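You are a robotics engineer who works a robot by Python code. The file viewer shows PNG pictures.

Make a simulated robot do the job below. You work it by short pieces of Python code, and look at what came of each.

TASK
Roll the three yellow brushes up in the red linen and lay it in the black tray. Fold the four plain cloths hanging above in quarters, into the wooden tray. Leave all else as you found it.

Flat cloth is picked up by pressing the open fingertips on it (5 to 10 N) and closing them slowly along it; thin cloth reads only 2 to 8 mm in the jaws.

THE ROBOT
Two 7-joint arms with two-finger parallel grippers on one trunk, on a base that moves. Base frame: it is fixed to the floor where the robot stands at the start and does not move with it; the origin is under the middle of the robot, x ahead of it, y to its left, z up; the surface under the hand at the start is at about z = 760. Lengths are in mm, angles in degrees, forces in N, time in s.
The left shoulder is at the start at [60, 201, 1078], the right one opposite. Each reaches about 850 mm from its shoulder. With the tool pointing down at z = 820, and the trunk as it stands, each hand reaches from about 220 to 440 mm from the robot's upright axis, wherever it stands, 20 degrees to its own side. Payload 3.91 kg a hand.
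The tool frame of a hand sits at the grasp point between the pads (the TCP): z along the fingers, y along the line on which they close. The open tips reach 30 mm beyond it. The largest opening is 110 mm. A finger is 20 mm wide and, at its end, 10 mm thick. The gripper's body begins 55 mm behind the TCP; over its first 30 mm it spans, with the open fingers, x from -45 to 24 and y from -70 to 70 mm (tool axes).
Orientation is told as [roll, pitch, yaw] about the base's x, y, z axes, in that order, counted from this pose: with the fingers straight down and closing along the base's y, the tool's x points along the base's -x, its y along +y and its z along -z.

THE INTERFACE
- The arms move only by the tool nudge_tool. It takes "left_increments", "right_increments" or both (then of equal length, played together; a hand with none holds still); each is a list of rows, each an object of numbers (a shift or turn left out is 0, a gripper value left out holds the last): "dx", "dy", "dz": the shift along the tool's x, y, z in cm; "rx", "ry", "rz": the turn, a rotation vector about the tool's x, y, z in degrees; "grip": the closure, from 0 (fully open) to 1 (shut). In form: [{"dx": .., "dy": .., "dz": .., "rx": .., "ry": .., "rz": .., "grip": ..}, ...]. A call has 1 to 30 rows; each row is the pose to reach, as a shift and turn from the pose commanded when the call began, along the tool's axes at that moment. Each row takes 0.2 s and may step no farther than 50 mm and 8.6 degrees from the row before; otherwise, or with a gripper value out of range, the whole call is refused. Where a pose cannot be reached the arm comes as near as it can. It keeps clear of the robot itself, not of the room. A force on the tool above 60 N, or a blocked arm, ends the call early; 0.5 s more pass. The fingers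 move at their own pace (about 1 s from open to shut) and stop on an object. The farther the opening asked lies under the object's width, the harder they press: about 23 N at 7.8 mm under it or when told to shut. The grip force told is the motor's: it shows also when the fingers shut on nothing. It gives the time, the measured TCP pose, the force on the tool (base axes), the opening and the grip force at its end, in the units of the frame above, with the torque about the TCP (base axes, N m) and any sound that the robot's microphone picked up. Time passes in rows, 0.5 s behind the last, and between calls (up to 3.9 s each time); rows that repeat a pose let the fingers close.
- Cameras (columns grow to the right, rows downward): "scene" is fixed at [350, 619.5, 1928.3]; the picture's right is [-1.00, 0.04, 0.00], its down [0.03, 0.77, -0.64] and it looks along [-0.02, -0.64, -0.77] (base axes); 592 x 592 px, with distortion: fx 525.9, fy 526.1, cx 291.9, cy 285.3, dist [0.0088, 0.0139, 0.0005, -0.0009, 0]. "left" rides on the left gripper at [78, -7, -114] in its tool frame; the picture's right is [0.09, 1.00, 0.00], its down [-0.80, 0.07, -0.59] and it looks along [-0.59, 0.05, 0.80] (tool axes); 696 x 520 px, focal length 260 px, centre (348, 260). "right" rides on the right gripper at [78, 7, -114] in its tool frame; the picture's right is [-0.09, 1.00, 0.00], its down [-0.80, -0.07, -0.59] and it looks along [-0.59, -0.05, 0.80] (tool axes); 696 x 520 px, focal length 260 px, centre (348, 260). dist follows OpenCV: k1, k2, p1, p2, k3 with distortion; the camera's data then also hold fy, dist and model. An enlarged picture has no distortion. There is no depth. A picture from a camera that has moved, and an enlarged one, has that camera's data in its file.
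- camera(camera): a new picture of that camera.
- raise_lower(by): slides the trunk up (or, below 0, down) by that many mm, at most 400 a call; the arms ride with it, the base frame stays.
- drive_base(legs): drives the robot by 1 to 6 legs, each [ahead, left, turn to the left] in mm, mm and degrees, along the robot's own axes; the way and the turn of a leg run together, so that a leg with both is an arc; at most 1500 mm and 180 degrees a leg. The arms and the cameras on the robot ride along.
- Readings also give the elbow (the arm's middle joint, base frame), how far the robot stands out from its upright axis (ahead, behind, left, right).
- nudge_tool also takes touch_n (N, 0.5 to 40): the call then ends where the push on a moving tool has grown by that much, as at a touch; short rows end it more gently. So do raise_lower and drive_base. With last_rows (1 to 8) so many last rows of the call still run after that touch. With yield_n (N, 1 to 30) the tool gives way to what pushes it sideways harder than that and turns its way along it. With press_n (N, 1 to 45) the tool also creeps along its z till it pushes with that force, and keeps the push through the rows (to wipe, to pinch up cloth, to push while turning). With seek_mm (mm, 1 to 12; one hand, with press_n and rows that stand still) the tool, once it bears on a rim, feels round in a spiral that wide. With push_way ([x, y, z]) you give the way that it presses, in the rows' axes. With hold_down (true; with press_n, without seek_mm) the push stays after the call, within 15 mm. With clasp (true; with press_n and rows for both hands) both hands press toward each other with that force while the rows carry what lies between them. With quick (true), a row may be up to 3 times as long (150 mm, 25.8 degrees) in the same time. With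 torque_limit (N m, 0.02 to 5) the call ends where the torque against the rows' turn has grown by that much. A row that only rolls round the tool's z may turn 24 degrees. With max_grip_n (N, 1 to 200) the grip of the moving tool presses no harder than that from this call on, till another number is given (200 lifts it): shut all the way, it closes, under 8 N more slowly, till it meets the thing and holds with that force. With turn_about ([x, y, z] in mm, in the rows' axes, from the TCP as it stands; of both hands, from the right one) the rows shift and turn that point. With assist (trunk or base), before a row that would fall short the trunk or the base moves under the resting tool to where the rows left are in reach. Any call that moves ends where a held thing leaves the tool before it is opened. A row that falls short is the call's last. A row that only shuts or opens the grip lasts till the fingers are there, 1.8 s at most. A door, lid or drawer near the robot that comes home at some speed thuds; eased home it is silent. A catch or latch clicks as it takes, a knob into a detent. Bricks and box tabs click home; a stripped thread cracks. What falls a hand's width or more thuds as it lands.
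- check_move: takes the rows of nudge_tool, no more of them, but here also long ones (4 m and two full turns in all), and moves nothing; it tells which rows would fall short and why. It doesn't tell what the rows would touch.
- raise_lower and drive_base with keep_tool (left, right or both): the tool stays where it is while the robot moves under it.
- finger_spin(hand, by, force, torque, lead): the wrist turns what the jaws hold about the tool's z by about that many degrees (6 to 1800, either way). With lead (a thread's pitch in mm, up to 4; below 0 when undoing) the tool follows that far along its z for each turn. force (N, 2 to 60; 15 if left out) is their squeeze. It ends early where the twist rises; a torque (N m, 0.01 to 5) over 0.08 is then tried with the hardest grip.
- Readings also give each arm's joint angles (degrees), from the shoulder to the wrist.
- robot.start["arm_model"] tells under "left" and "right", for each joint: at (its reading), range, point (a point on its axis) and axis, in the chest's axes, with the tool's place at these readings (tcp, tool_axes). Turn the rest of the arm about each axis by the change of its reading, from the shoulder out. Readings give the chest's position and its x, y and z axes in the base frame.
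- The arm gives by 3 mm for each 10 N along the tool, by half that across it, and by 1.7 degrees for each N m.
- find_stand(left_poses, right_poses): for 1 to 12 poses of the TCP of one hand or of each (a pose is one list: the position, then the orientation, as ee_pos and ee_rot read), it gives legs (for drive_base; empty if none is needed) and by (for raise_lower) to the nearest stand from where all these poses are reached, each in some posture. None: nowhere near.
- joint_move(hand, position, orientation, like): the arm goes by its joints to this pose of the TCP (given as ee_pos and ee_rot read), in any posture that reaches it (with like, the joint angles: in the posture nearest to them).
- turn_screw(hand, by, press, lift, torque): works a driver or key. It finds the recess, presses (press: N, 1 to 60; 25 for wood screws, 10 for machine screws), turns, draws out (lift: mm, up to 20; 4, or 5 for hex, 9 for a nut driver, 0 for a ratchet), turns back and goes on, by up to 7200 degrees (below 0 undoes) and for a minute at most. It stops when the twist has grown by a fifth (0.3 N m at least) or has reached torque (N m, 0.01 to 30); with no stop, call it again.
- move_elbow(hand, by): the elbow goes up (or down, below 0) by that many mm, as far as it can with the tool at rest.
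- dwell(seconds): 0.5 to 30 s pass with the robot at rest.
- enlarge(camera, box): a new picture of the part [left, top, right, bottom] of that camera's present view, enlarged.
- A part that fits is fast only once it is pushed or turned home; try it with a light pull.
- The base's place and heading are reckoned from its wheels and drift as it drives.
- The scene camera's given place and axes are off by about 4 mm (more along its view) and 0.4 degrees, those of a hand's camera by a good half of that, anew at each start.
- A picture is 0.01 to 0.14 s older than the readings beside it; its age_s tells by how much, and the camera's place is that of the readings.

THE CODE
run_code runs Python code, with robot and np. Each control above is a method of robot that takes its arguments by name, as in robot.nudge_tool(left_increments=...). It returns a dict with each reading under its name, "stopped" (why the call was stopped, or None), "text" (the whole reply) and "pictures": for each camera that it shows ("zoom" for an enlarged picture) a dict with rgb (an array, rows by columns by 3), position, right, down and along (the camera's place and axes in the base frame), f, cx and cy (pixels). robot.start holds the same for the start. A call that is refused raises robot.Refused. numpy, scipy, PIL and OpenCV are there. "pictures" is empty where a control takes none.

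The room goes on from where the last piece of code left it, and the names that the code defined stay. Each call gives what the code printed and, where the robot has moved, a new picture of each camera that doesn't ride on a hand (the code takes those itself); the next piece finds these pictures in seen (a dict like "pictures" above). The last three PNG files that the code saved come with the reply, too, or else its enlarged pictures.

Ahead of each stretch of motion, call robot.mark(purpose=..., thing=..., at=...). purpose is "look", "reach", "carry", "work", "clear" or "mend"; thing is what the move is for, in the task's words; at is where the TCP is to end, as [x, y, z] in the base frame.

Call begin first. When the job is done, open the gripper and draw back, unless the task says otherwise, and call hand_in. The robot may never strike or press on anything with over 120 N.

Request:
begin()

```text
The code runs in /workdir/runs/start0.
time_s: 0.0
left_ee_pos: [402.2, 288.5, 999.3]
left_ee_rot: [0.0, 0.0, 0.0]
left_wrist_force: [0.0, 0.0, 0.0]
left_ft_torque: [0.0, 0.0, 0.0]
left_width: 110.2
left_grasp_force: 0.1
left_joint angles: [1.3, 14.8, -5.9, 109.9, -22.6, 55.0, 6.1]
left_elbow: [146.0, 315.0, 1384.0]
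right_ee_pos: [369.2, -74.4, 999.6]
right_ee_rot: [0.0, -0.1, 0.0]
right_wrist_force: [0.0, 0.0, 0.0]
right_ft_torque: [0.0, 0.0, 0.0]
right_width: 110.2
right_grasp_force: 0.0
right_joint angles: [-31.1, 24.3, -3.9, 113.7, -20.4, 53.2, 41.2]
right_elbow: [179.0, -240.0, 1392.0]
trunk travel left (down, up): [-522.0, 68.0]
robot x, y, heading: [-0.9, 3.4, 0.2]
stands out: [450.0, 290.0, 380.0, 310.0]
chest position: [1.7, 0.5, 1077.4]
chest axes: [[1.0, 0.0, -0.0015], [0.0, 1.0, -0.0005], [0.0015, 0.0005, 1.0]]
at 0 s; pictures: scene
```

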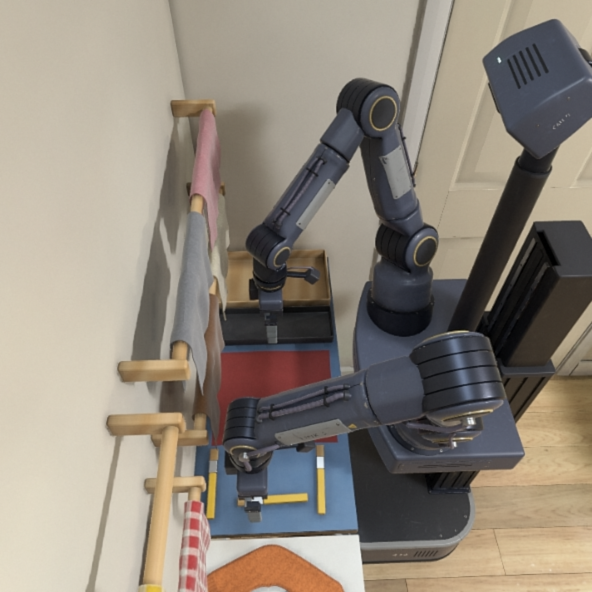

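```python
from PIL import Image
import json
def save(p,name):
    Image.fromarray(np.asarray(p['rgb']).astype(np.uint8)).save(name)
print(robot.start.keys())
print(robot.start['arm_model'])
L=robot.camera(camera='left'); R=robot.camera(camera='right')
print(L['text'])
for k in ('left',):
    p=L['pictures'][k]; print({a:b for a,b in p.items() if a!='rgb'})
save(L['pictures']['left'],'l.png'); save(R['pictures']['right'],'r.png')
z=robot.enlarge(camera='scene',box=[90,220,400,592]); save(z['pictures']['zoom'],'z.png')
print({a:b for a,b in z['pictures']['zoom'].items() if a!='rgb'}, z['pictures']['zoom']['rgb'].shape)
```

```text
dict_keys(['stopped', 'text', 'time_s', 'left_ee_pos', 'left_ee_rot', 'left_wrist_force', 'left_ft_torque', 'left_width', 'left_grasp_force', 'left_joint angles', 'left_elbow', 'right_ee_pos', 'right_ee_rot', 'right_wrist_force', 'right_ft_torque', 'right_width', 'right_grasp_force', 'right_joint angles', 'right_elbow', 'trunk travel left (down, up)', 'robot x, y, heading', 'stands out', 'chest position', 'chest axes', 'pictures', 'arm_model'])
{'left': {'at': [1.25, 14.78, -5.92, 109.93, -22.63, 54.97, 6.06], 'range': [[-129.0, 129.0], [-84.0, 118.0], [-147.0, 147.0], [2.0, 152.0], [-164.0, 164.0], [-115.0, 115.0], [-172.0, 172.0]], 'point': [[58.6, 145.8, -150.8], [58.3, 200.9, 0.4], [84.1, 235.0, 92.4], [144.1, 314.6, 307.0], [225.5, 305.9, 249.9], [398.6, 287.5, 128.6], [398.8, 287.5, 58.6]], 'axis': [[-0.0014, 0.3424, 0.9396], [-0.0213, 0.9393, -0.3424], [-0.2537, -0.3364, -0.9069], [-0.1209, 0.9413, -0.3153], [-0.8158, 0.0867, 0.5718], [0.106, 0.9944, 0.0004], [-0.0027, -0.0001, 1.0]], 'slides': [False, False, False, False, False, False, False], 'tcp': [399.2, 287.6, -76.4], 'tool_axes': [[-1.0, 0.0005, -0.0027], [0.0005, 1.0, 0.0001], [0.0027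, 0.0001, -1.0]]}, 'right': {'at': [-31.13, 24.26, -3.93, 113.73, -20.36, 53.22, 41.21], 'range': [[-129.0, 129.0], [-84.0, 118.0], [-147.0, 147.0], [2.0, 152.0], [-164.0, 164.0], [-115.0, 115.0], [-172.0, 172.0]], 'point': [[58.6, -146.7, -150.9], [58.3, -201.9, 0.2], [93.9, -213.4, 94.5], [176.7, -240.3, 314.5], [237.1, -187.5, 255.0], [365.4, -75.4, 128.5], [365.6, -75.4, 58.5]], 'axis': [[0.0014, 0.3434, -0.9392], [-0.5175, 0.8039, 0.2931], [0.3503, -0.1135, 0.9298], [-0.4627, 0.8421, 0.2771], [0.6045, 0.5284, -0.5962], [-0.6594, 0.7518, -0.0023], [0.004, 0.0004, -1.0]], 'slides': [False, False, False, False, False, False, False], 'tcp': [366.2, -75.4, -76.5], 'tool_axes': [[-1.0, -0.0008, -0.004], [-0.0008, 1.0, 0.0004], [0.004, 0.0004, -1.0]]}}
taken
{'position': array([ 324.6,  281.3, 1113.3]), 'right': array([-8.730e-02,  9.962e-01,  1.000e-04]), 'down': array([0.801 , 0.0701, 0.5946]), 'along': array([ 0.5924,  0.052 , -0.8041]), 'f': 260.4, 'cx': 348.0, 'cy': 260.0, 'age_s': 0.033}
{'position': array([ 350. ,  619.5, 1928.3]), 'right': array([-0.9993,  0.0372,  0.    ]), 'down': array([ 0.0286,  0.7686, -0.639 ]), 'along': array([-0.0238, -0.6386, -0.7692]), 'f': 841.0, 'cx': 370.5, 'cy': 104.4, 'age_s': 0.123} (592, 592, 3)
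at 0 s; pictures: l.png, r.png, z.png
```

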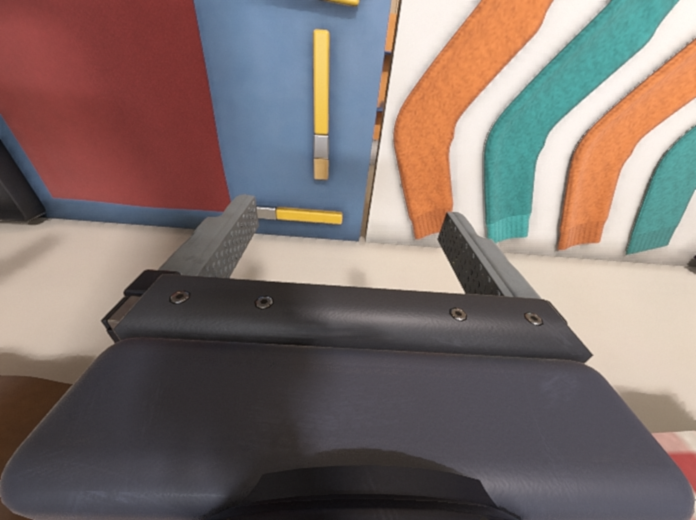

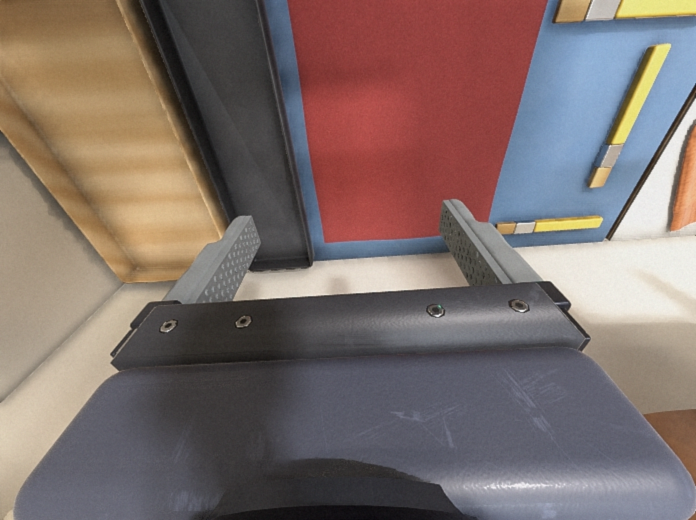

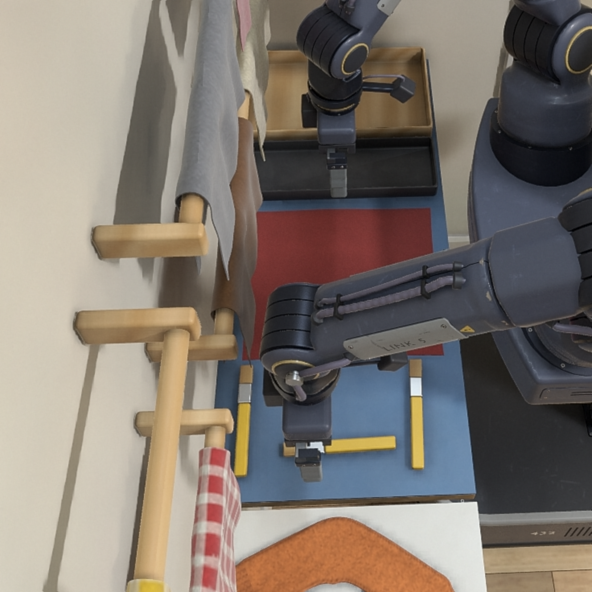

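```python
S0=robot.camera(camera='scene')['pictures']['scene']
print({a:b for a,b in S0.items() if a!='rgb'})
Z={}
for n,b in dict(a=[140,85,300,245],b=[130,200,290,360],c=[100,310,270,480]).items():
    Z[n]=robot.enlarge(camera='scene',box=b)['pictures']['zoom']
    Image.fromarray(Z[n]['rgb']).resize((1000,1000),Image.LANCZOS).save(n+'.png')
    print({a:b for a,b in Z[n].items() if a in('f','cx','cy')})
```

```text
{'position': array([ 350. ,  619.5, 1928.3]), 'right': array([-0.9993,  0.0372,  0.    ]), 'down': array([ 0.0286,  0.7686, -0.639 ]), 'along': array([-0.0238, -0.6386, -0.7692]), 'f': 525.9, 'cx': 291.9, 'cy': 285.3, 'fy': 526.1, 'dist': array([ 0.0088,  0.0139,  0.0005, -0.0009,  0.    ]), 'model': 'radial', 'age_s': 0.123}
{'f': 1948.6, 'cx': 561.7, 'cy': 741.0}
{'f': 1947.6, 'cx': 598.7, 'cy': 315.6}
{'f': 1835.1, 'cx': 667.9, 'cy': -85.8}
at 0 s; pictures: a.png, b.png, c.png
```

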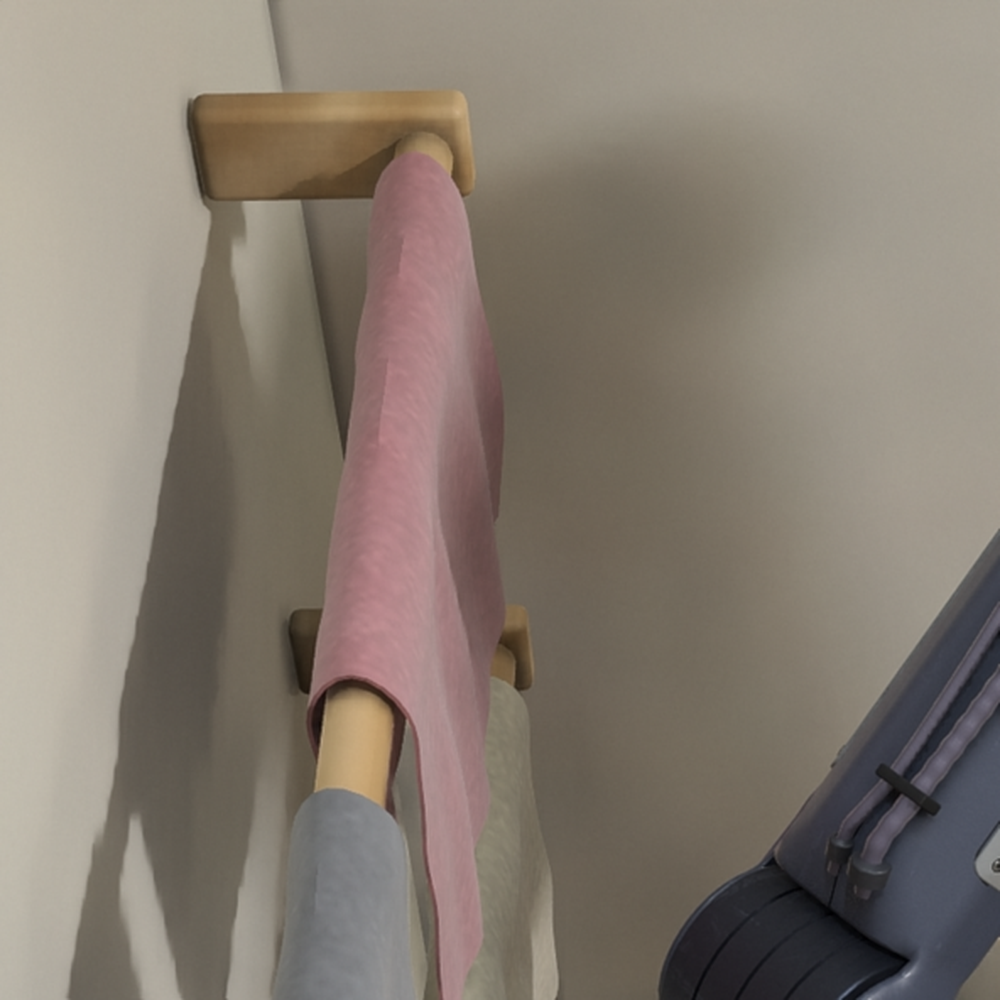

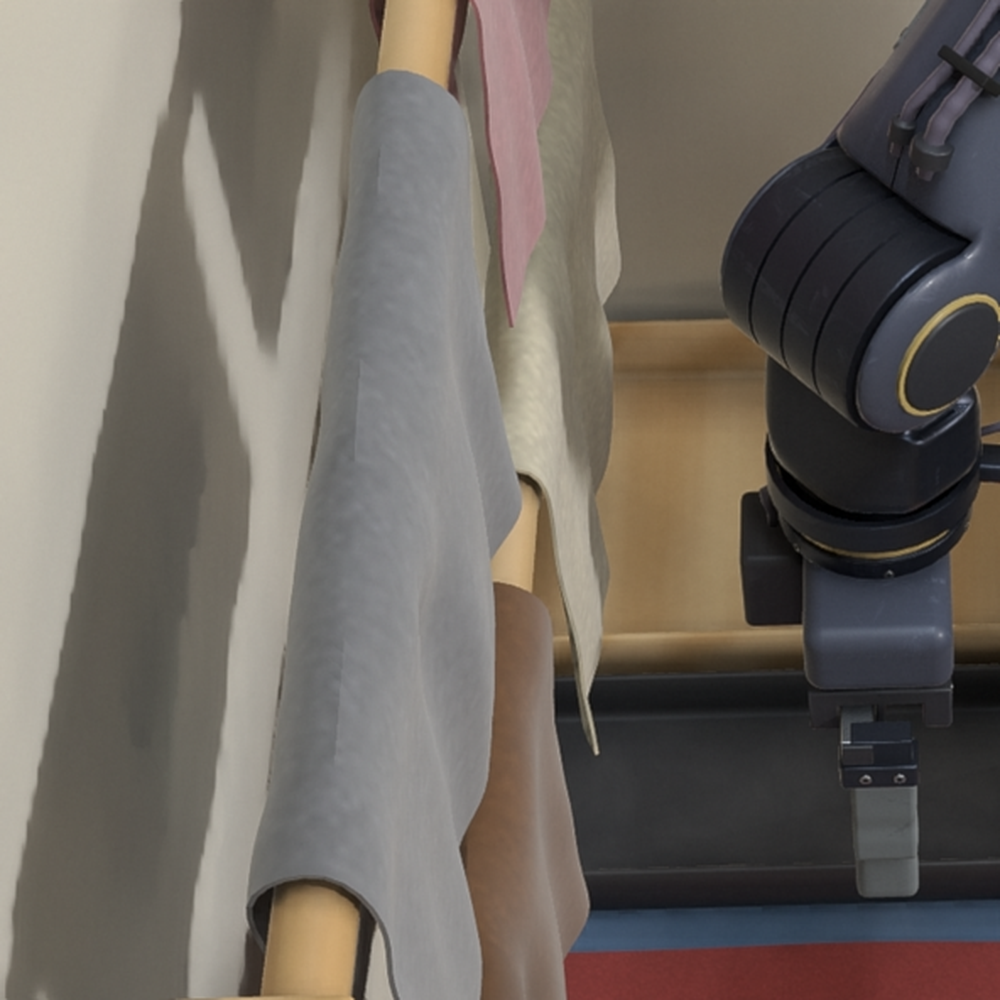

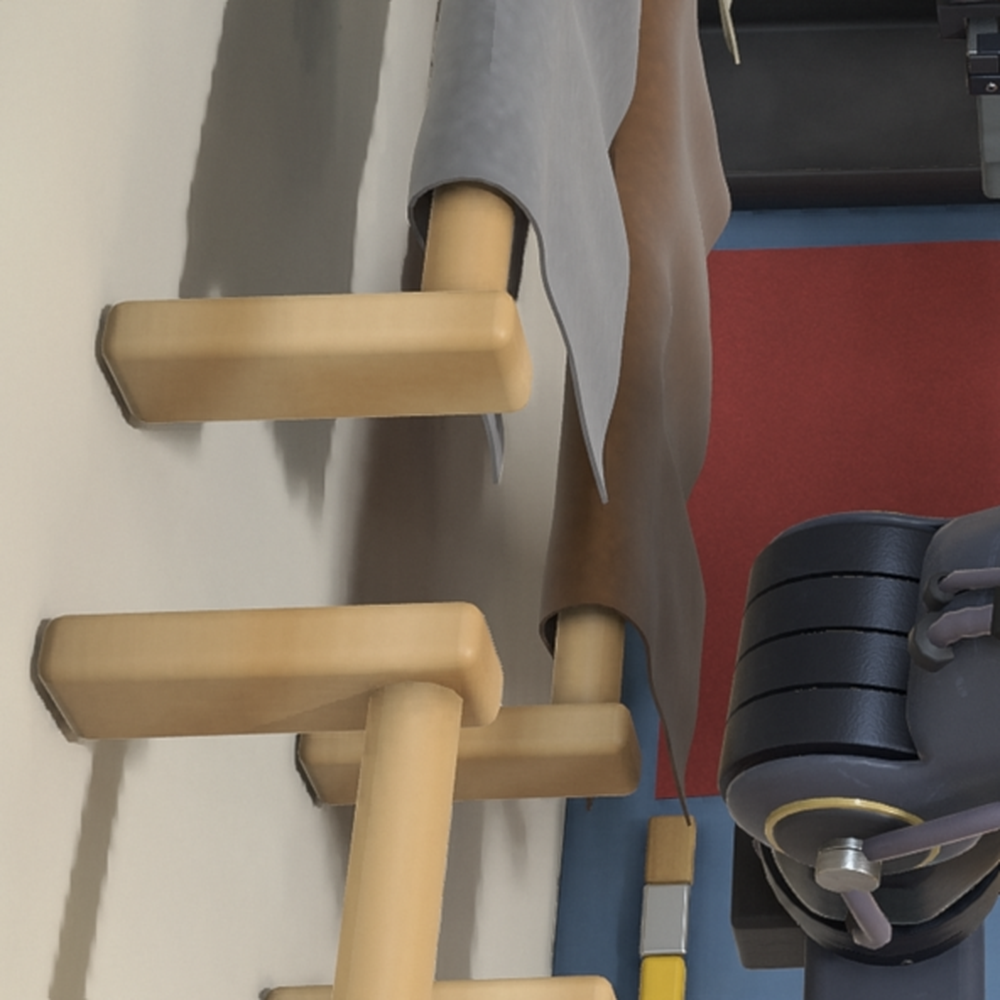

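```python
import cv2
from scipy.spatial.transform import Rotation as Rot
np.set_printoptions(precision=1,suppress=True,linewidth=160)
def ray(p,u,v):
    if 'dist' in p:
        K=np.array([[p['f'],0,p['cx']],[0,p['fy'],p['cy']],[0,0,1]])
        x,y=cv2.undistortPoints(np.array([[[u,v]]],float),K,np.array(p['dist']))[0,0]
    else:
        x,y=(u-p['cx'])/p['f'],(v-p['cy'])/p['f']
    d=np.array(p['along'])+x*np.array(p['right'])+y*np.array(p['down'])
    return np.array(p['position'],float),d/np.linalg.norm(d)
def hit(p,u,v,z=760,ax=2):
    o,d=ray(p,u,v); return o+d*(z-o[ax])/d[ax]
def proj(p,P):
    P=np.atleast_2d(np.array(P,float))-p['position']
    x=P@p['right']/(P@p['along']); y=P@p['down']/(P@p['along'])
    if 'dist' in p:
        k1,k2,p1,p2,k3=p['dist']; r2=x*x+y*y; k=1+k1*r2+k2*r2**2+k3*r2**3
        x,y=x*k+2*p1*x*y+p2*(r2+2*x*x), y*k+p1*(r2+2*y*y)+2*p2*x*y
        return np.c_[x*p['f']+p['cx'],y*p['fy']+p['cy']]
    return np.c_[x*p['f']+p['cx'],y*p['f']+p['cy']]
def tri(*obs):
    A=np.zeros((3,3));b=np.zeros(3);rs=[]
    for p,u,v in obs:
        o,d=ray(p,u,v);M=np.eye(3)-np.outer(d,d);A+=M;b+=M@o;rs.append((o,M))
    P=np.linalg.solve(A,b); return P,[round(float(np.linalg.norm(M@(P-o))),1) for o,M in rs]
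def ortho(p,x0,x1,y0,y1,z=760,s=2,name=None,grid=50):
    # top view: up = +x, left = +y
    xs=np.arange(x1,x0,-1/s); ys=np.arange(y1,y0,-1/s)
    X,Y=np.meshgrid(xs,ys,indexing='ij')
    uv=proj(p,np.c_[X.ravel(),Y.ravel(),np.full(X.size,z)]).astype(np.float32)
    im=cv2.remap(np.ascontiguousarray(p['rgb']),uv[:,0].reshape(X.shape),uv[:,1].reshape(X.shape),cv2.INTER_CUBIC)
    if grid:
        ov=im.copy()
        for x in range(int(np.ceil(x0/grid))*grid,int(x1),grid):
            r=int((x1-x)*s); cv2.line(ov,(0,r),(im.shape[1],r),(255,255,255),1); cv2.putText(im,str(x),(2,r-2),0,0.4,(0,255,0),1);cv2.putText(ov,str(x),(2,r-2),0,0.4,(0,255,0),1)
        for y in range(int(np.ceil(y0/grid))*grid,int(y1),grid):
            c=int((y1-y)*s); cv2.line(ov,(c,0),(c,im.shape[0]),(255,255,255),1); cv2.putText(im,str(y),(c+2,12),0,0.4,(0,255,0),1);cv2.putText(ov,str(y),(c+2,12),0,0.4,(0,255,0),1)
        im=cv2.addWeighted(im,0.7,ov,0.3,0)
    if name: Image.fromarray(im).save(name)
    return im
Zt=robot.enlarge(camera='scene',box=[180,240,380,440])['pictures']['zoom']
Zu=robot.enlarge(camera='scene',box=[180,360,380,560])['pictures']['zoom']
Lp=L['pictures']['left'];Rp=R['pictures']['right']
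a=ortho(Zt,150,600,-450,350,s=1.5); b=ortho(Zu,150,600,-450,350,s=1.5)
Image.fromarray(np.maximum(a,b)).save('a.png')
ortho(Lp,150,600,-450,350,s=1.5,name='b.png');ortho(Rp,150,600,-450,350,s=1.5,name='c.png');
```

```text
at 0 s; pictures: a.png, b.png, c.png
```

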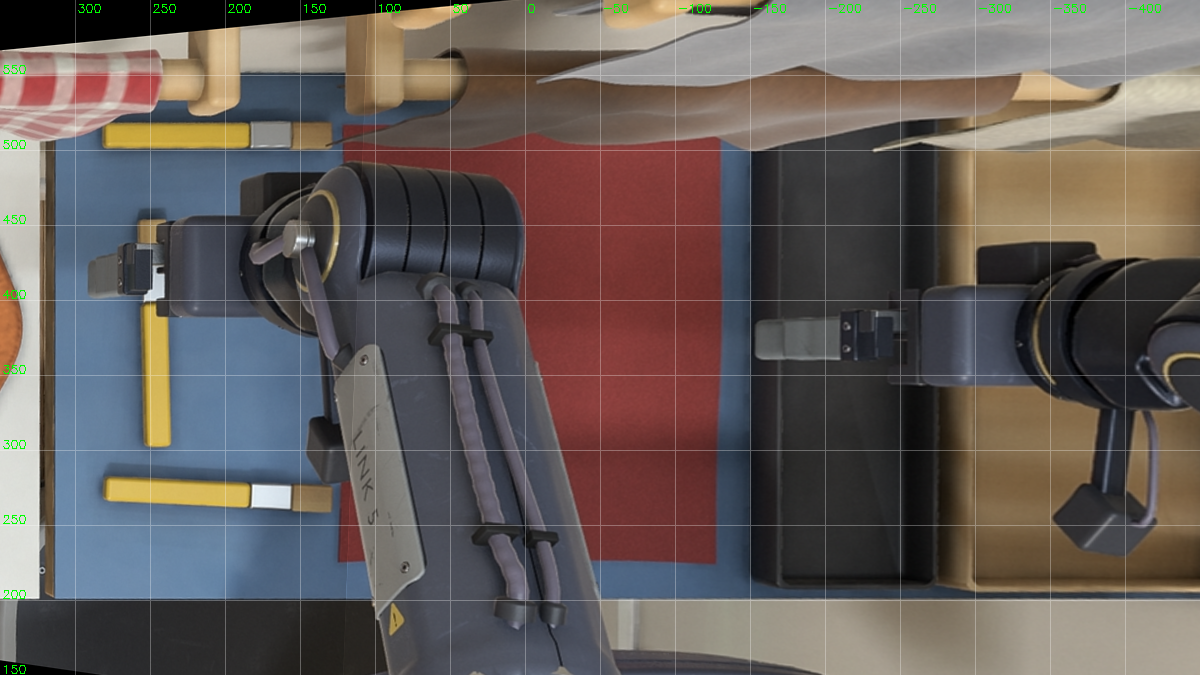

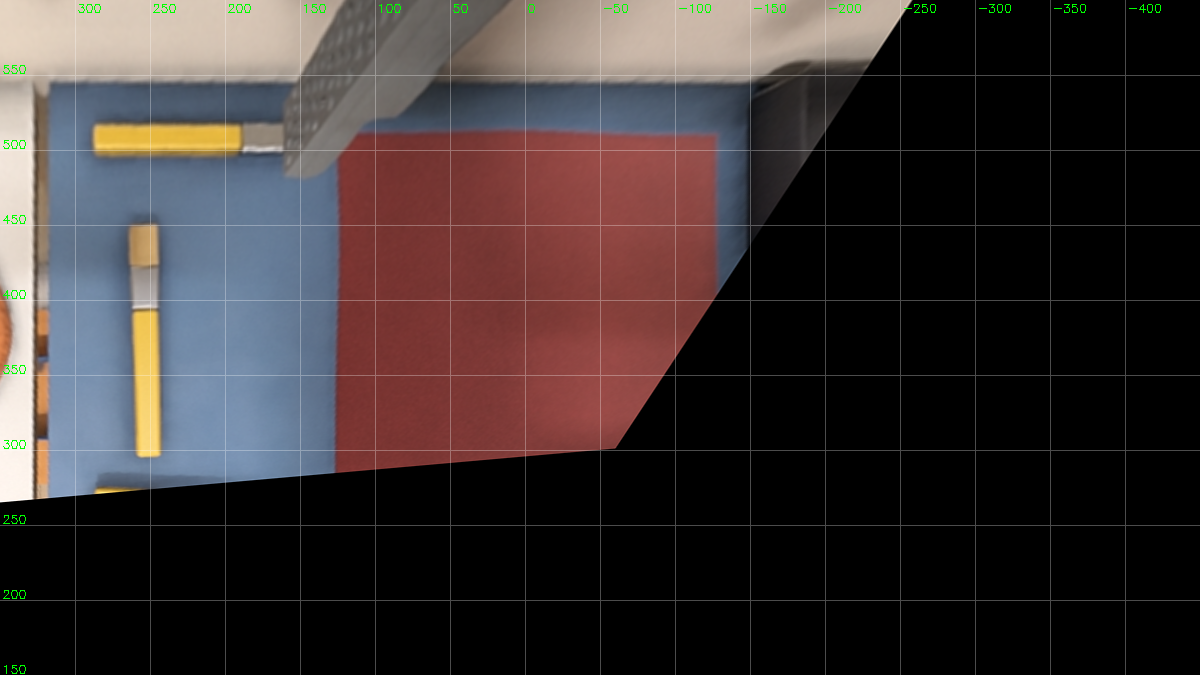

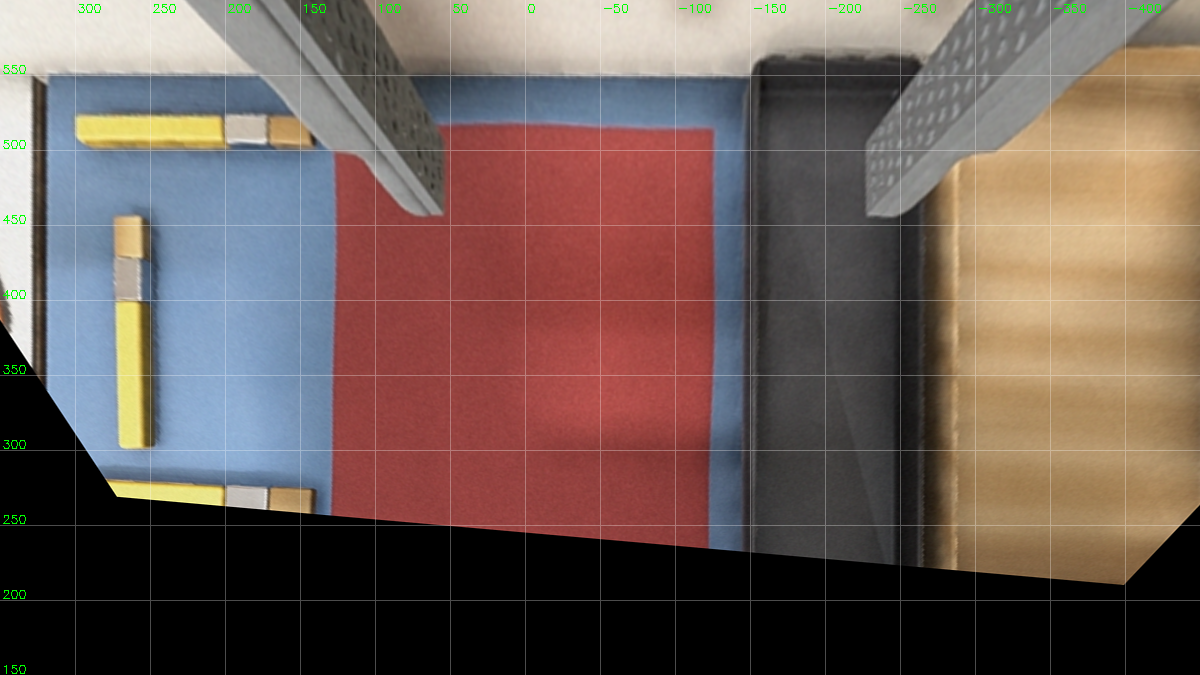

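```python
k=592/1000
def zz(n,u,v): return (Z[n],u*k,v*k)
for W in (548,555):
    print('wall',W)
    print('upper far bracket top-near',hit(*zz('a',192,118),z=W,ax=0),'bottom',hit(*zz('a',203,200),z=W,ax=0),'top far',hit(*zz('a',192,96),z=W,ax=0))
    print('upper near bracket top far',hit(*zz('c',108,304),z=W,ax=0),'topnear',hit(*zz('c',97,355),z=W,ax=0),'bottom',hit(*zz('c',132,425),z=W,ax=0))
    print('lower near bracket top far',hit(*zz('c',302,735),z=W,ax=0),'topnear',hit(*zz('c',296,765),z=W,ax=0),'bottom',hit(*zz('c',320,806),z=W,ax=0))
    print('lower far',hit(*zz('a',292,612),z=W,ax=0),hit(*zz('a',302,692),z=W,ax=0))
    print('other upper',hit(*zz('c',42,620),z=W,ax=0),hit(*zz('c',32,675),z=W,ax=0),hit(*zz('c',70,740),z=W,ax=0))
Z['d']=robot.enlarge(camera='scene',box=[100,400,292,592])['pictures']['zoom']
Image.fromarray(Z['d']['rgb']).resize((1000,1000),Image.LANCZOS).save('a.png')
Z['e']=robot.enlarge(camera='scene',box=[160,320,260,420])['pictures']['zoom']
Image.fromarray(Z['e']['rgb']).resize((1000,1000),Image.LANCZOS).save('b.png')
Z['f']=robot.enlarge(camera='scene',box=[210,230,350,370])['pictures']['zoom']
Image.fromarray(Z['f']['rgb']).resize((1000,1000),Image.LANCZOS).save('c.png')
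```

```text
wall 548
upper far bracket top-near [ 548.  -301.1 1373.9] bottom [ 548.  -293.9 1350.1] top far [ 548.  -307.2 1377.7]
upper near bracket top far [ 548.   274.  1376.5] topnear [ 548.   286.4 1377. ] bottom [ 548.   286.3 1348.1]
lower near bracket top far [ 548.   279.6 1177.4] topnear [ 548.   288.3 1179.2] bottom [ 548.   286.8 1149.9]
lower far [ 548.  -306.6 1177.3] [ 548.  -297.4 1148.4]
other upper [ 548.   345.2 1377.9] [ 548.   356.1 1377.3] [ 548.   356.8 1349.4]
wall 555
upper far bracket top-near [ 555.  -333.7 1354.3] bottom [ 555.  -326.2 1329.7] top far [ 555.  -340.  1358.2]
upper near bracket top far [ 555.   261.8 1357. ] topnear [ 555.   274.6 1357.5] bottom [ 555.   274.5 1327.6]
lower near bracket top far [ 555.   267.6 1150.9] topnear [ 555.   276.6 1152.7] bottom [ 555.   275.1 1122.4]
lower far [ 555.  -339.4 1150.7] [ 555.  -329.8 1120.9]
other upper [ 555.   335.5 1358.4] [ 555.   346.8 1357.8] [ 555.   347.5 1329. ]
at 0 s; pictures: a.png, b.png, c.png
```

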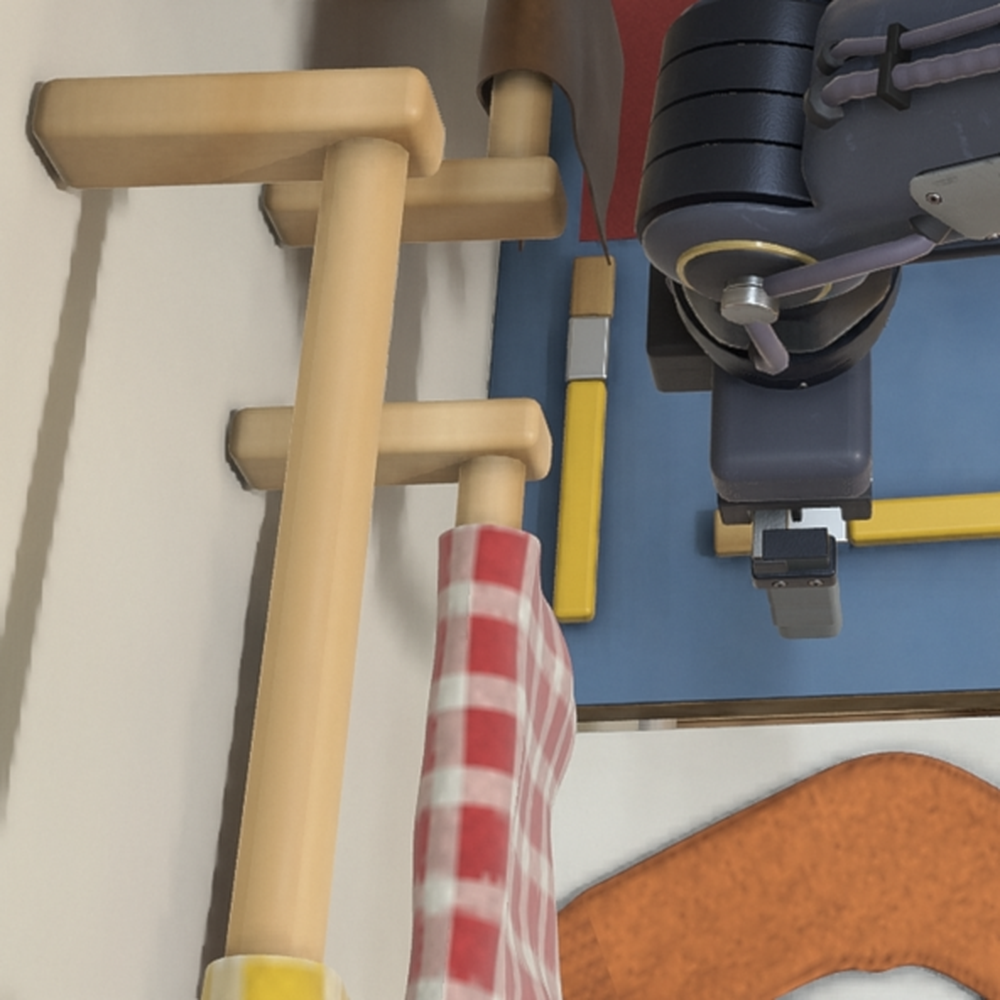

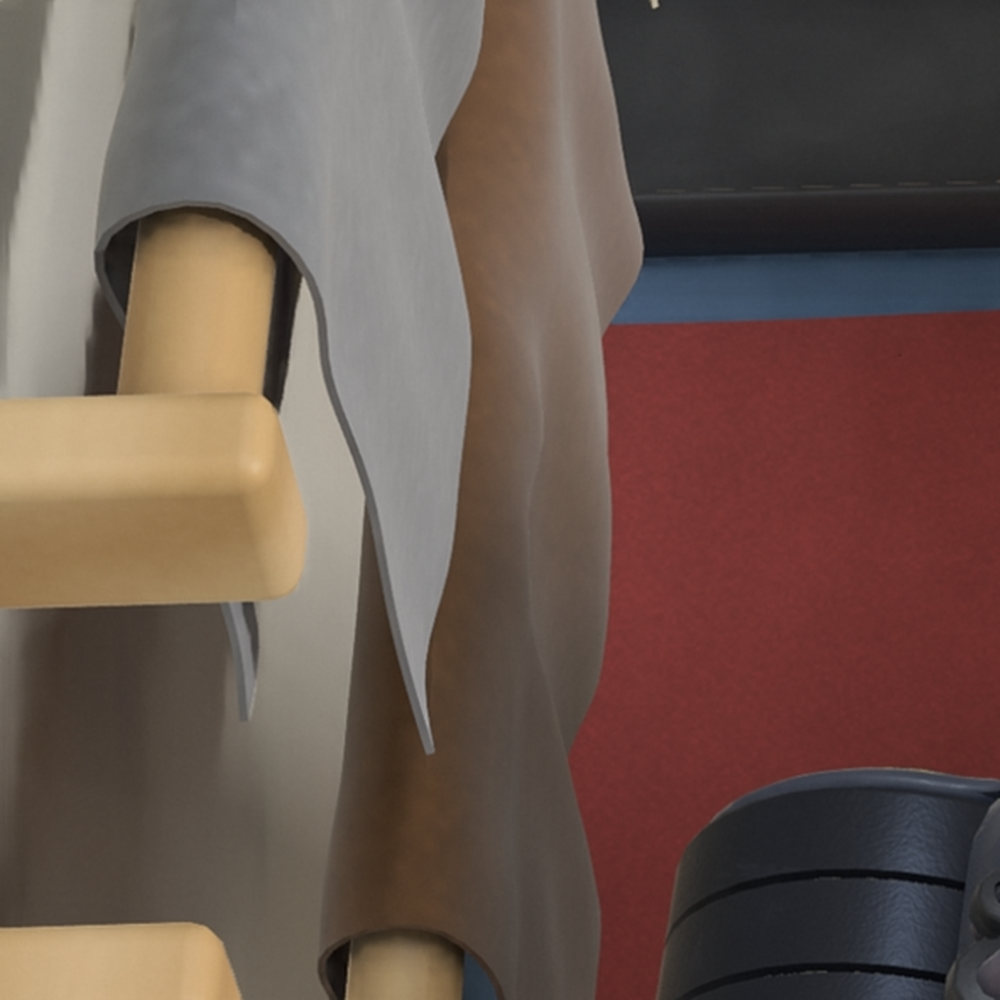

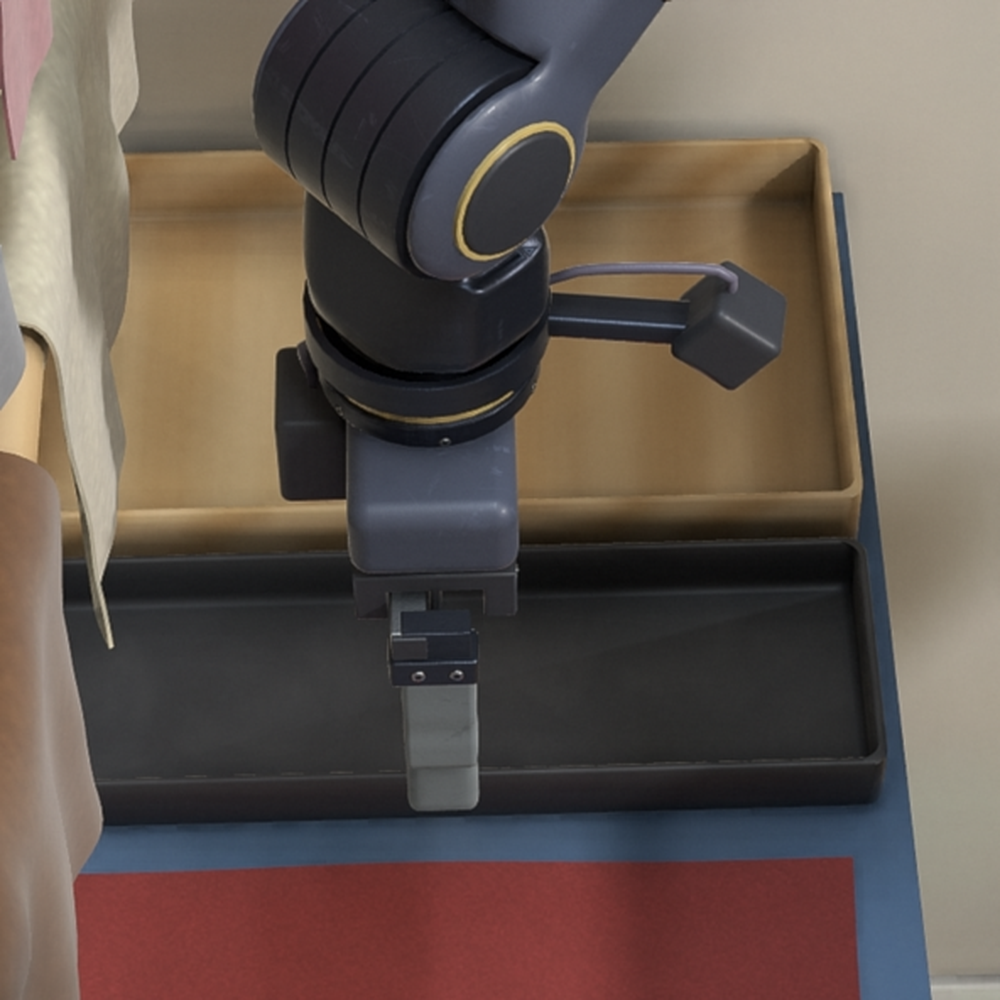

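```python
R0=np.diag([-1.,1,-1])
def Rm(rpy): return Rot.from_euler('xyz',rpy,degrees=True).as_matrix()@R0
def rpy_of(Rt): return Rot.from_matrix(Rt@R0.T).as_euler('xyz',degrees=True)
def tool_hit(p,pos,rot,u,v,val,ax):
    o,d=ray(p,u,v); Rt=Rm(rot); o=Rt.T@(o-pos); d=Rt.T@d; return o+d*(val-o[ax])/d[ax]
pl=np.array(robot.start['left_ee_pos']); rl=robot.start['left_ee_rot']
for u,v in [(159,276),(546,298),(118,338),(592,360),(105,345),(0,480),(585,367),(696,490)]:
    print((u,v),tool_hit(Lp,pl,rl,u,v,24,0),tool_hit(Lp,pl,rl,u,v,20,0))
for u,v in [(252,197),(237,195),(447,213),(460,213)]:
    print((u,v),tool_hit(Lp,pl,rl,u,v,10,0))
zl=robot.enlarge(camera='left',box=[220,0,420,240])['pictures']['zoom']; zr=robot.enlarge(camera='right',box=[480,0,696,250])['pictures']['zoom']
print(zl['rgb'].shape,zr['rgb'].shape)
def big(p,name,s=2): 
    im=Image.fromarray(p['rgb']); im.resize((im.width*s,im.height*s),Image.LANCZOS).save(name)
big(zl,'a.png');big(zr,'b.png')
zs=robot.enlarge(camera='scene',box=[195,410,345,560])['pictures']['zoom'];big(zs,'c.png')
```

```text
(159, 276) [ 24.  -57.9 -55.6] [ 20.  -61.7 -51.3]
(546, 298) [ 24.   61.1 -54.2] [ 20.   66.2 -49.7]
(118, 338) [ 24.  -54.8 -77.1] [ 20.  -58.3 -74.3]
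(592, 360) [ 24.   59.1 -76.3] [ 20.   64.1 -73.5]
(105, 345) [ 24.  -56.2 -79. ] [ 20.  -59.8 -76.4]
(0, 480) [  24.   -54.4 -102.3] [  20.   -57.9 -101.5]
(585, 367) [ 24.   55.7 -78.4] [ 20.   60.3 -75.7]
(696, 490) [  24.    58.3 -101.4] [  20.    63.2 -100.4]
(252, 197) [ 10.  -59.3  34.8]
(237, 195) [ 10.  -68.6  35.9]
(447, 213) [10.  61.  34.6]
(460, 213) [10.  69.9 36.2]
(520, 696, 3) (520, 696, 3)
at 0 s; pictures: a.png, b.png, c.png
```

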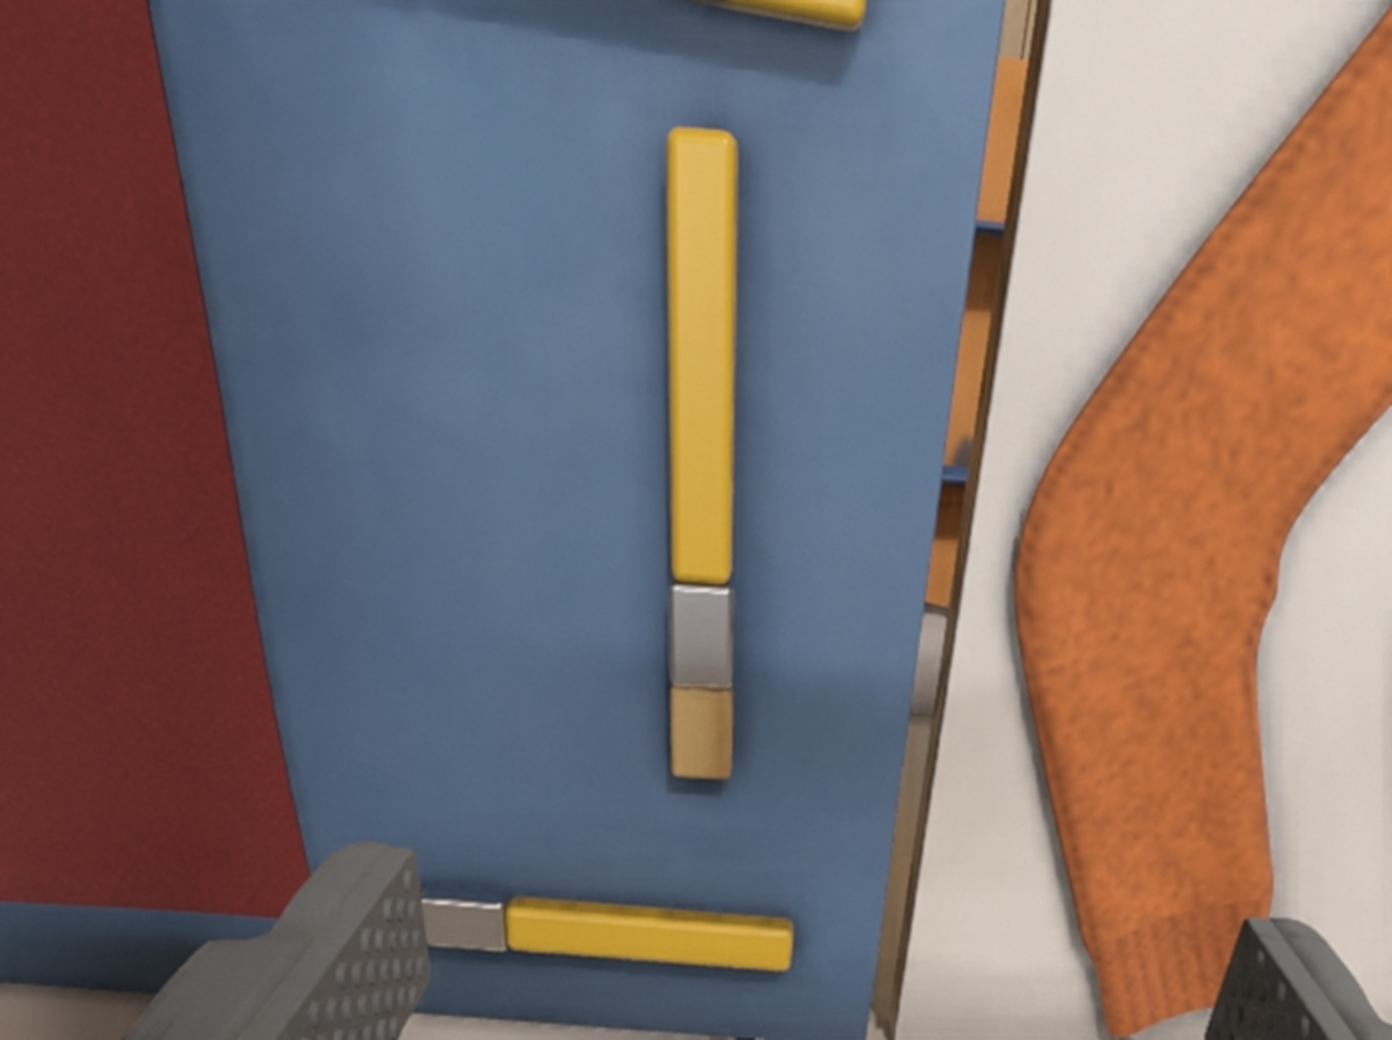

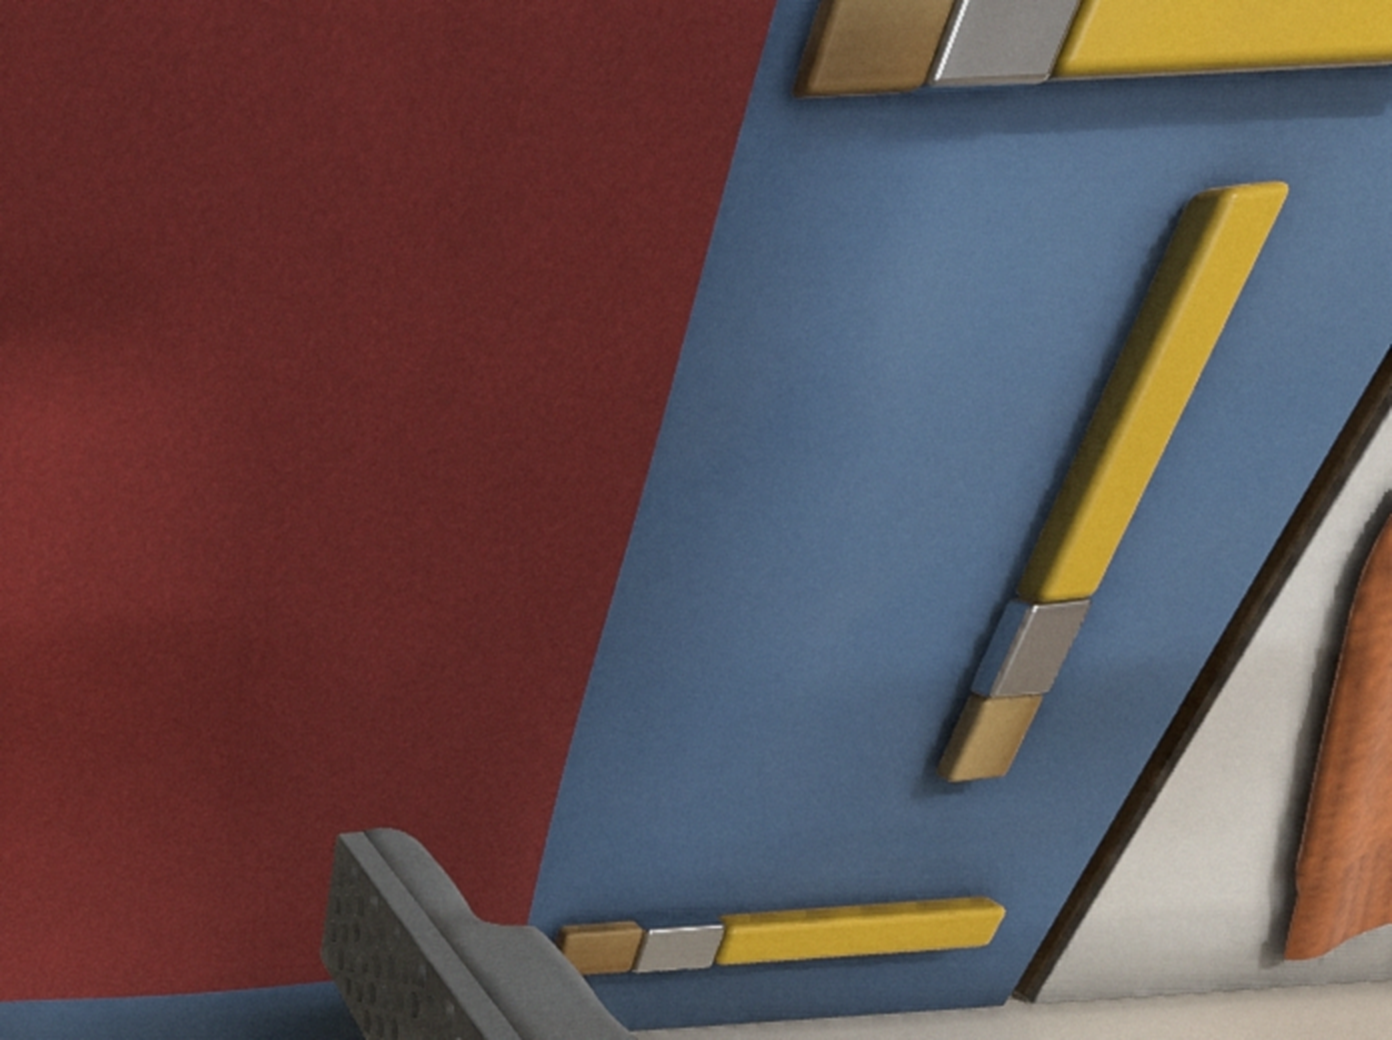

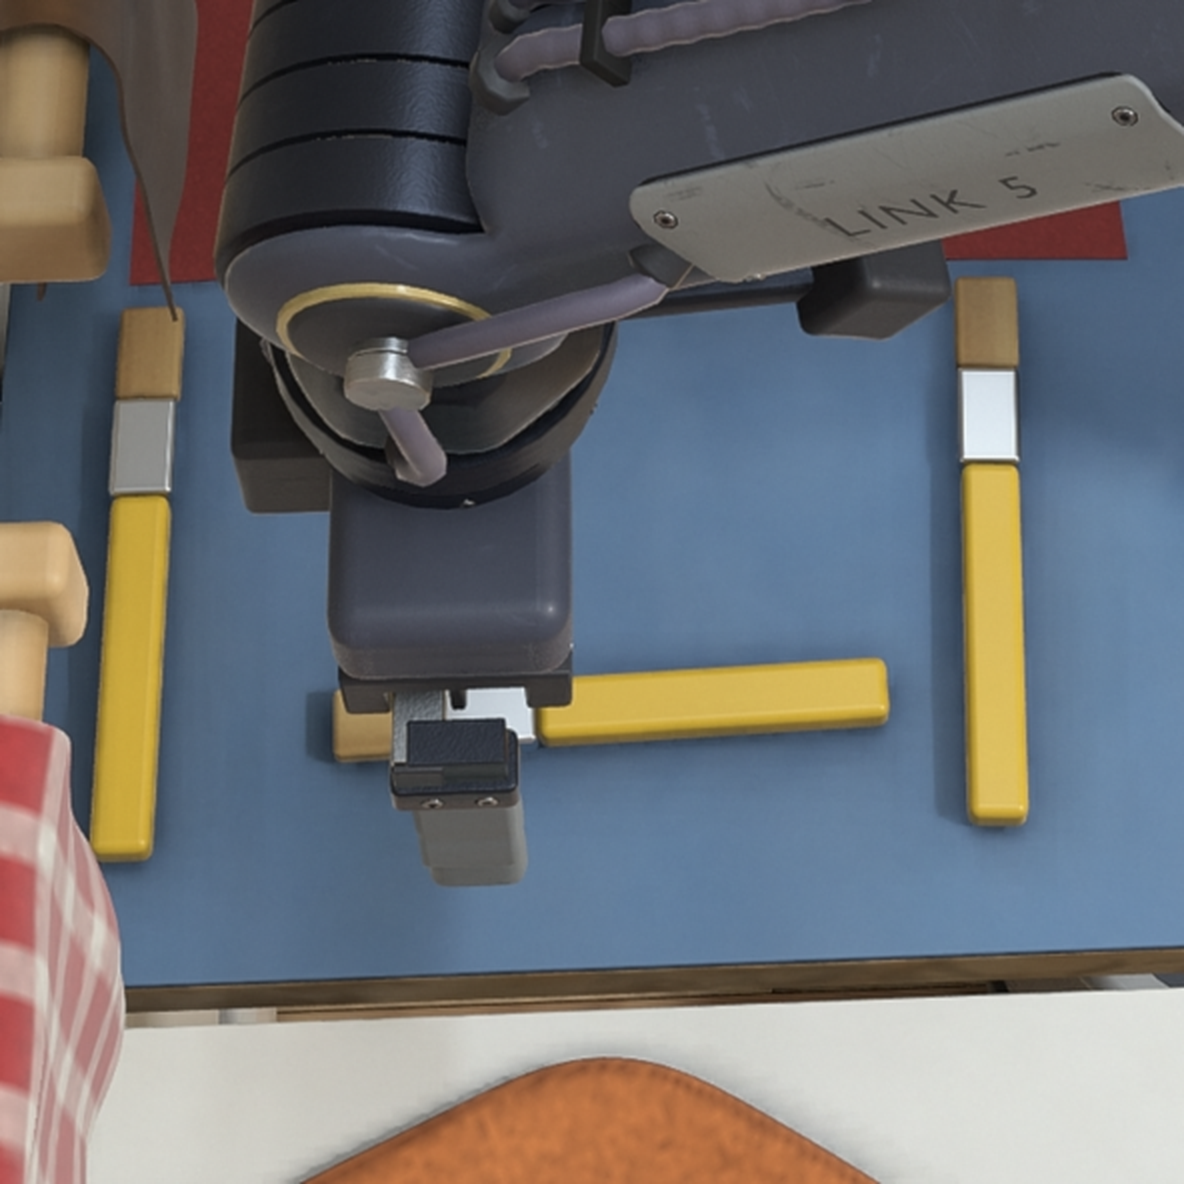

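```python
def o(p,u,v,s=2): return (p,u/s,v/s)
# middle brush handle end, top corners
print('mid end -y top',tri(o(zl,671,131),o(zr,1230,192),o(zs,884,660)))
print('mid end +y top',tri(o(zl,734,133),o(zr,1287,184),o(zs,886,712)))
print('mid ferrule -y',tri(o(zl,673,587),o(zr,1031,604)), tri(o(zl,731,588),o(zr,1089,601)))
print('mid bristle',tri(o(zl,675,777),o(zr,952,781)), tri(o(zl,729,777),o(zr,1005,775)))
print('far handle end',tri(o(zl,790,968),o(zr,990,941),o(zs,95,850)),tri(o(zl,792,930),o(zr,1004,910),o(zs,148,850)))
print('far ferrule',tri(o(zl,503,949),o(zr,711,966),o(zs,111,492)),tri(o(zl,503,910),o(zr,722,932),o(zs,168,492)))
print('near ferrule',tri(o(zr,1047,77),o(zs,962,460)),tri(o(zr,935,80),o(zs,960,371)), tri(o(zl,858,22),o(zs,974,815)))
print('linen far left',hit(*o(zs,131,285)),'near left',hit(*o(zs,1127,259)), 'near right',hit(*zz('f',853,857)))
print('linen far right',tri((Lp,50,199),(Rp,325,242)))
print('table far left',tri(o(zl,865,1036),o(zr,1006,1004)))
print('near brush',hit(*o(zs,986,280),z=770),hit(*o(zs,999,815),z=772))
for nm,u,v,zs_ in [('blk near-left bottom',875,803,(760,)),('blk near-left top',882,760,(775,780,785)),('blk near-right top',860,542,(775,780,785)),('wood near-left bottom',858,538,(760,)),('wood top',858,490,(785,790,795)),('wood far top',822,141,(785,790,795))]:
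    print(nm,[hit(*zz('f',u,v),z=h) for h in zs_])
```

```text
mid end -y top (array([301.4, 243.9, 775. ]), [3.6, 1.2, 2.5])
mid end +y top (array([301. , 257.6, 774.3]), [4.3, 1.4, 3.1])
mid ferrule -y (array([395.7, 246.7, 770.2]), [1.6, 1.6]) (array([395.3, 262.8, 770.8]), [2.5, 2.5])
mid bristle (array([449.8, 248. , 770.6]), [1.9, 1.9]) (array([448.9, 264.5, 770.3]), [2.3, 2.3])
far handle end (array([512.2, 285.8, 773.7]), [3.7, 0.6, 3.3]) (array([499. , 285.6, 772.8]), [4.1, 1.8, 2.6])
far ferrule (array([514. , 190. , 773.3]), [3.4, 1.1, 2.9]) (array([499.5, 190.3, 772.7]), [3.4, 1.7, 2.2])
near ferrule (array([277.7, 188.3, 775.1]), [0.7, 0.7]) (array([276.3, 162.8, 775.1]), [1.0, 1.0]) (array([280.6, 286.3, 787. ]), [1.9, 1.9])
linen far left [516.2 122.2 760. ] near left [225.2 125.2 760. ] near right [ 223.7 -126.6  760. ]
linen far right (array([ 508.9, -122.8,  767.9]), [0.4, 0.4])
table far left (array([546.2, 317.7, 760.6]), [3.8, 3.8])
near brush [267.6 134.2 770. ] [274.8 282.7 772. ]
blk near-left bottom [array([ 213.6, -149.8,  760. ])]
blk near-left top [array([ 211.1, -158.7,  775. ]), array([ 211.7, -155.4,  780. ]), array([ 212.3, -152. ,  785. ])]
blk near-right top [array([ 210.7, -260.1,  775. ]), array([ 211.3, -256.3,  780. ]), array([ 211.9, -252.5,  785. ])]
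wood near-left bottom [array([ 209.5, -273.6,  760. ])]
wood top [array([ 210.6, -277.8,  785. ]), array([ 211.2, -273.9,  790. ]), array([ 211.8, -270. ,  795. ])]
wood far top [array([ 210.1, -464.1,  785. ]), array([ 210.7, -459.4,  790. ]), array([ 211.3, -454.6,  795. ])]
at 0 s; pictures: none, as the robot has not moved
```

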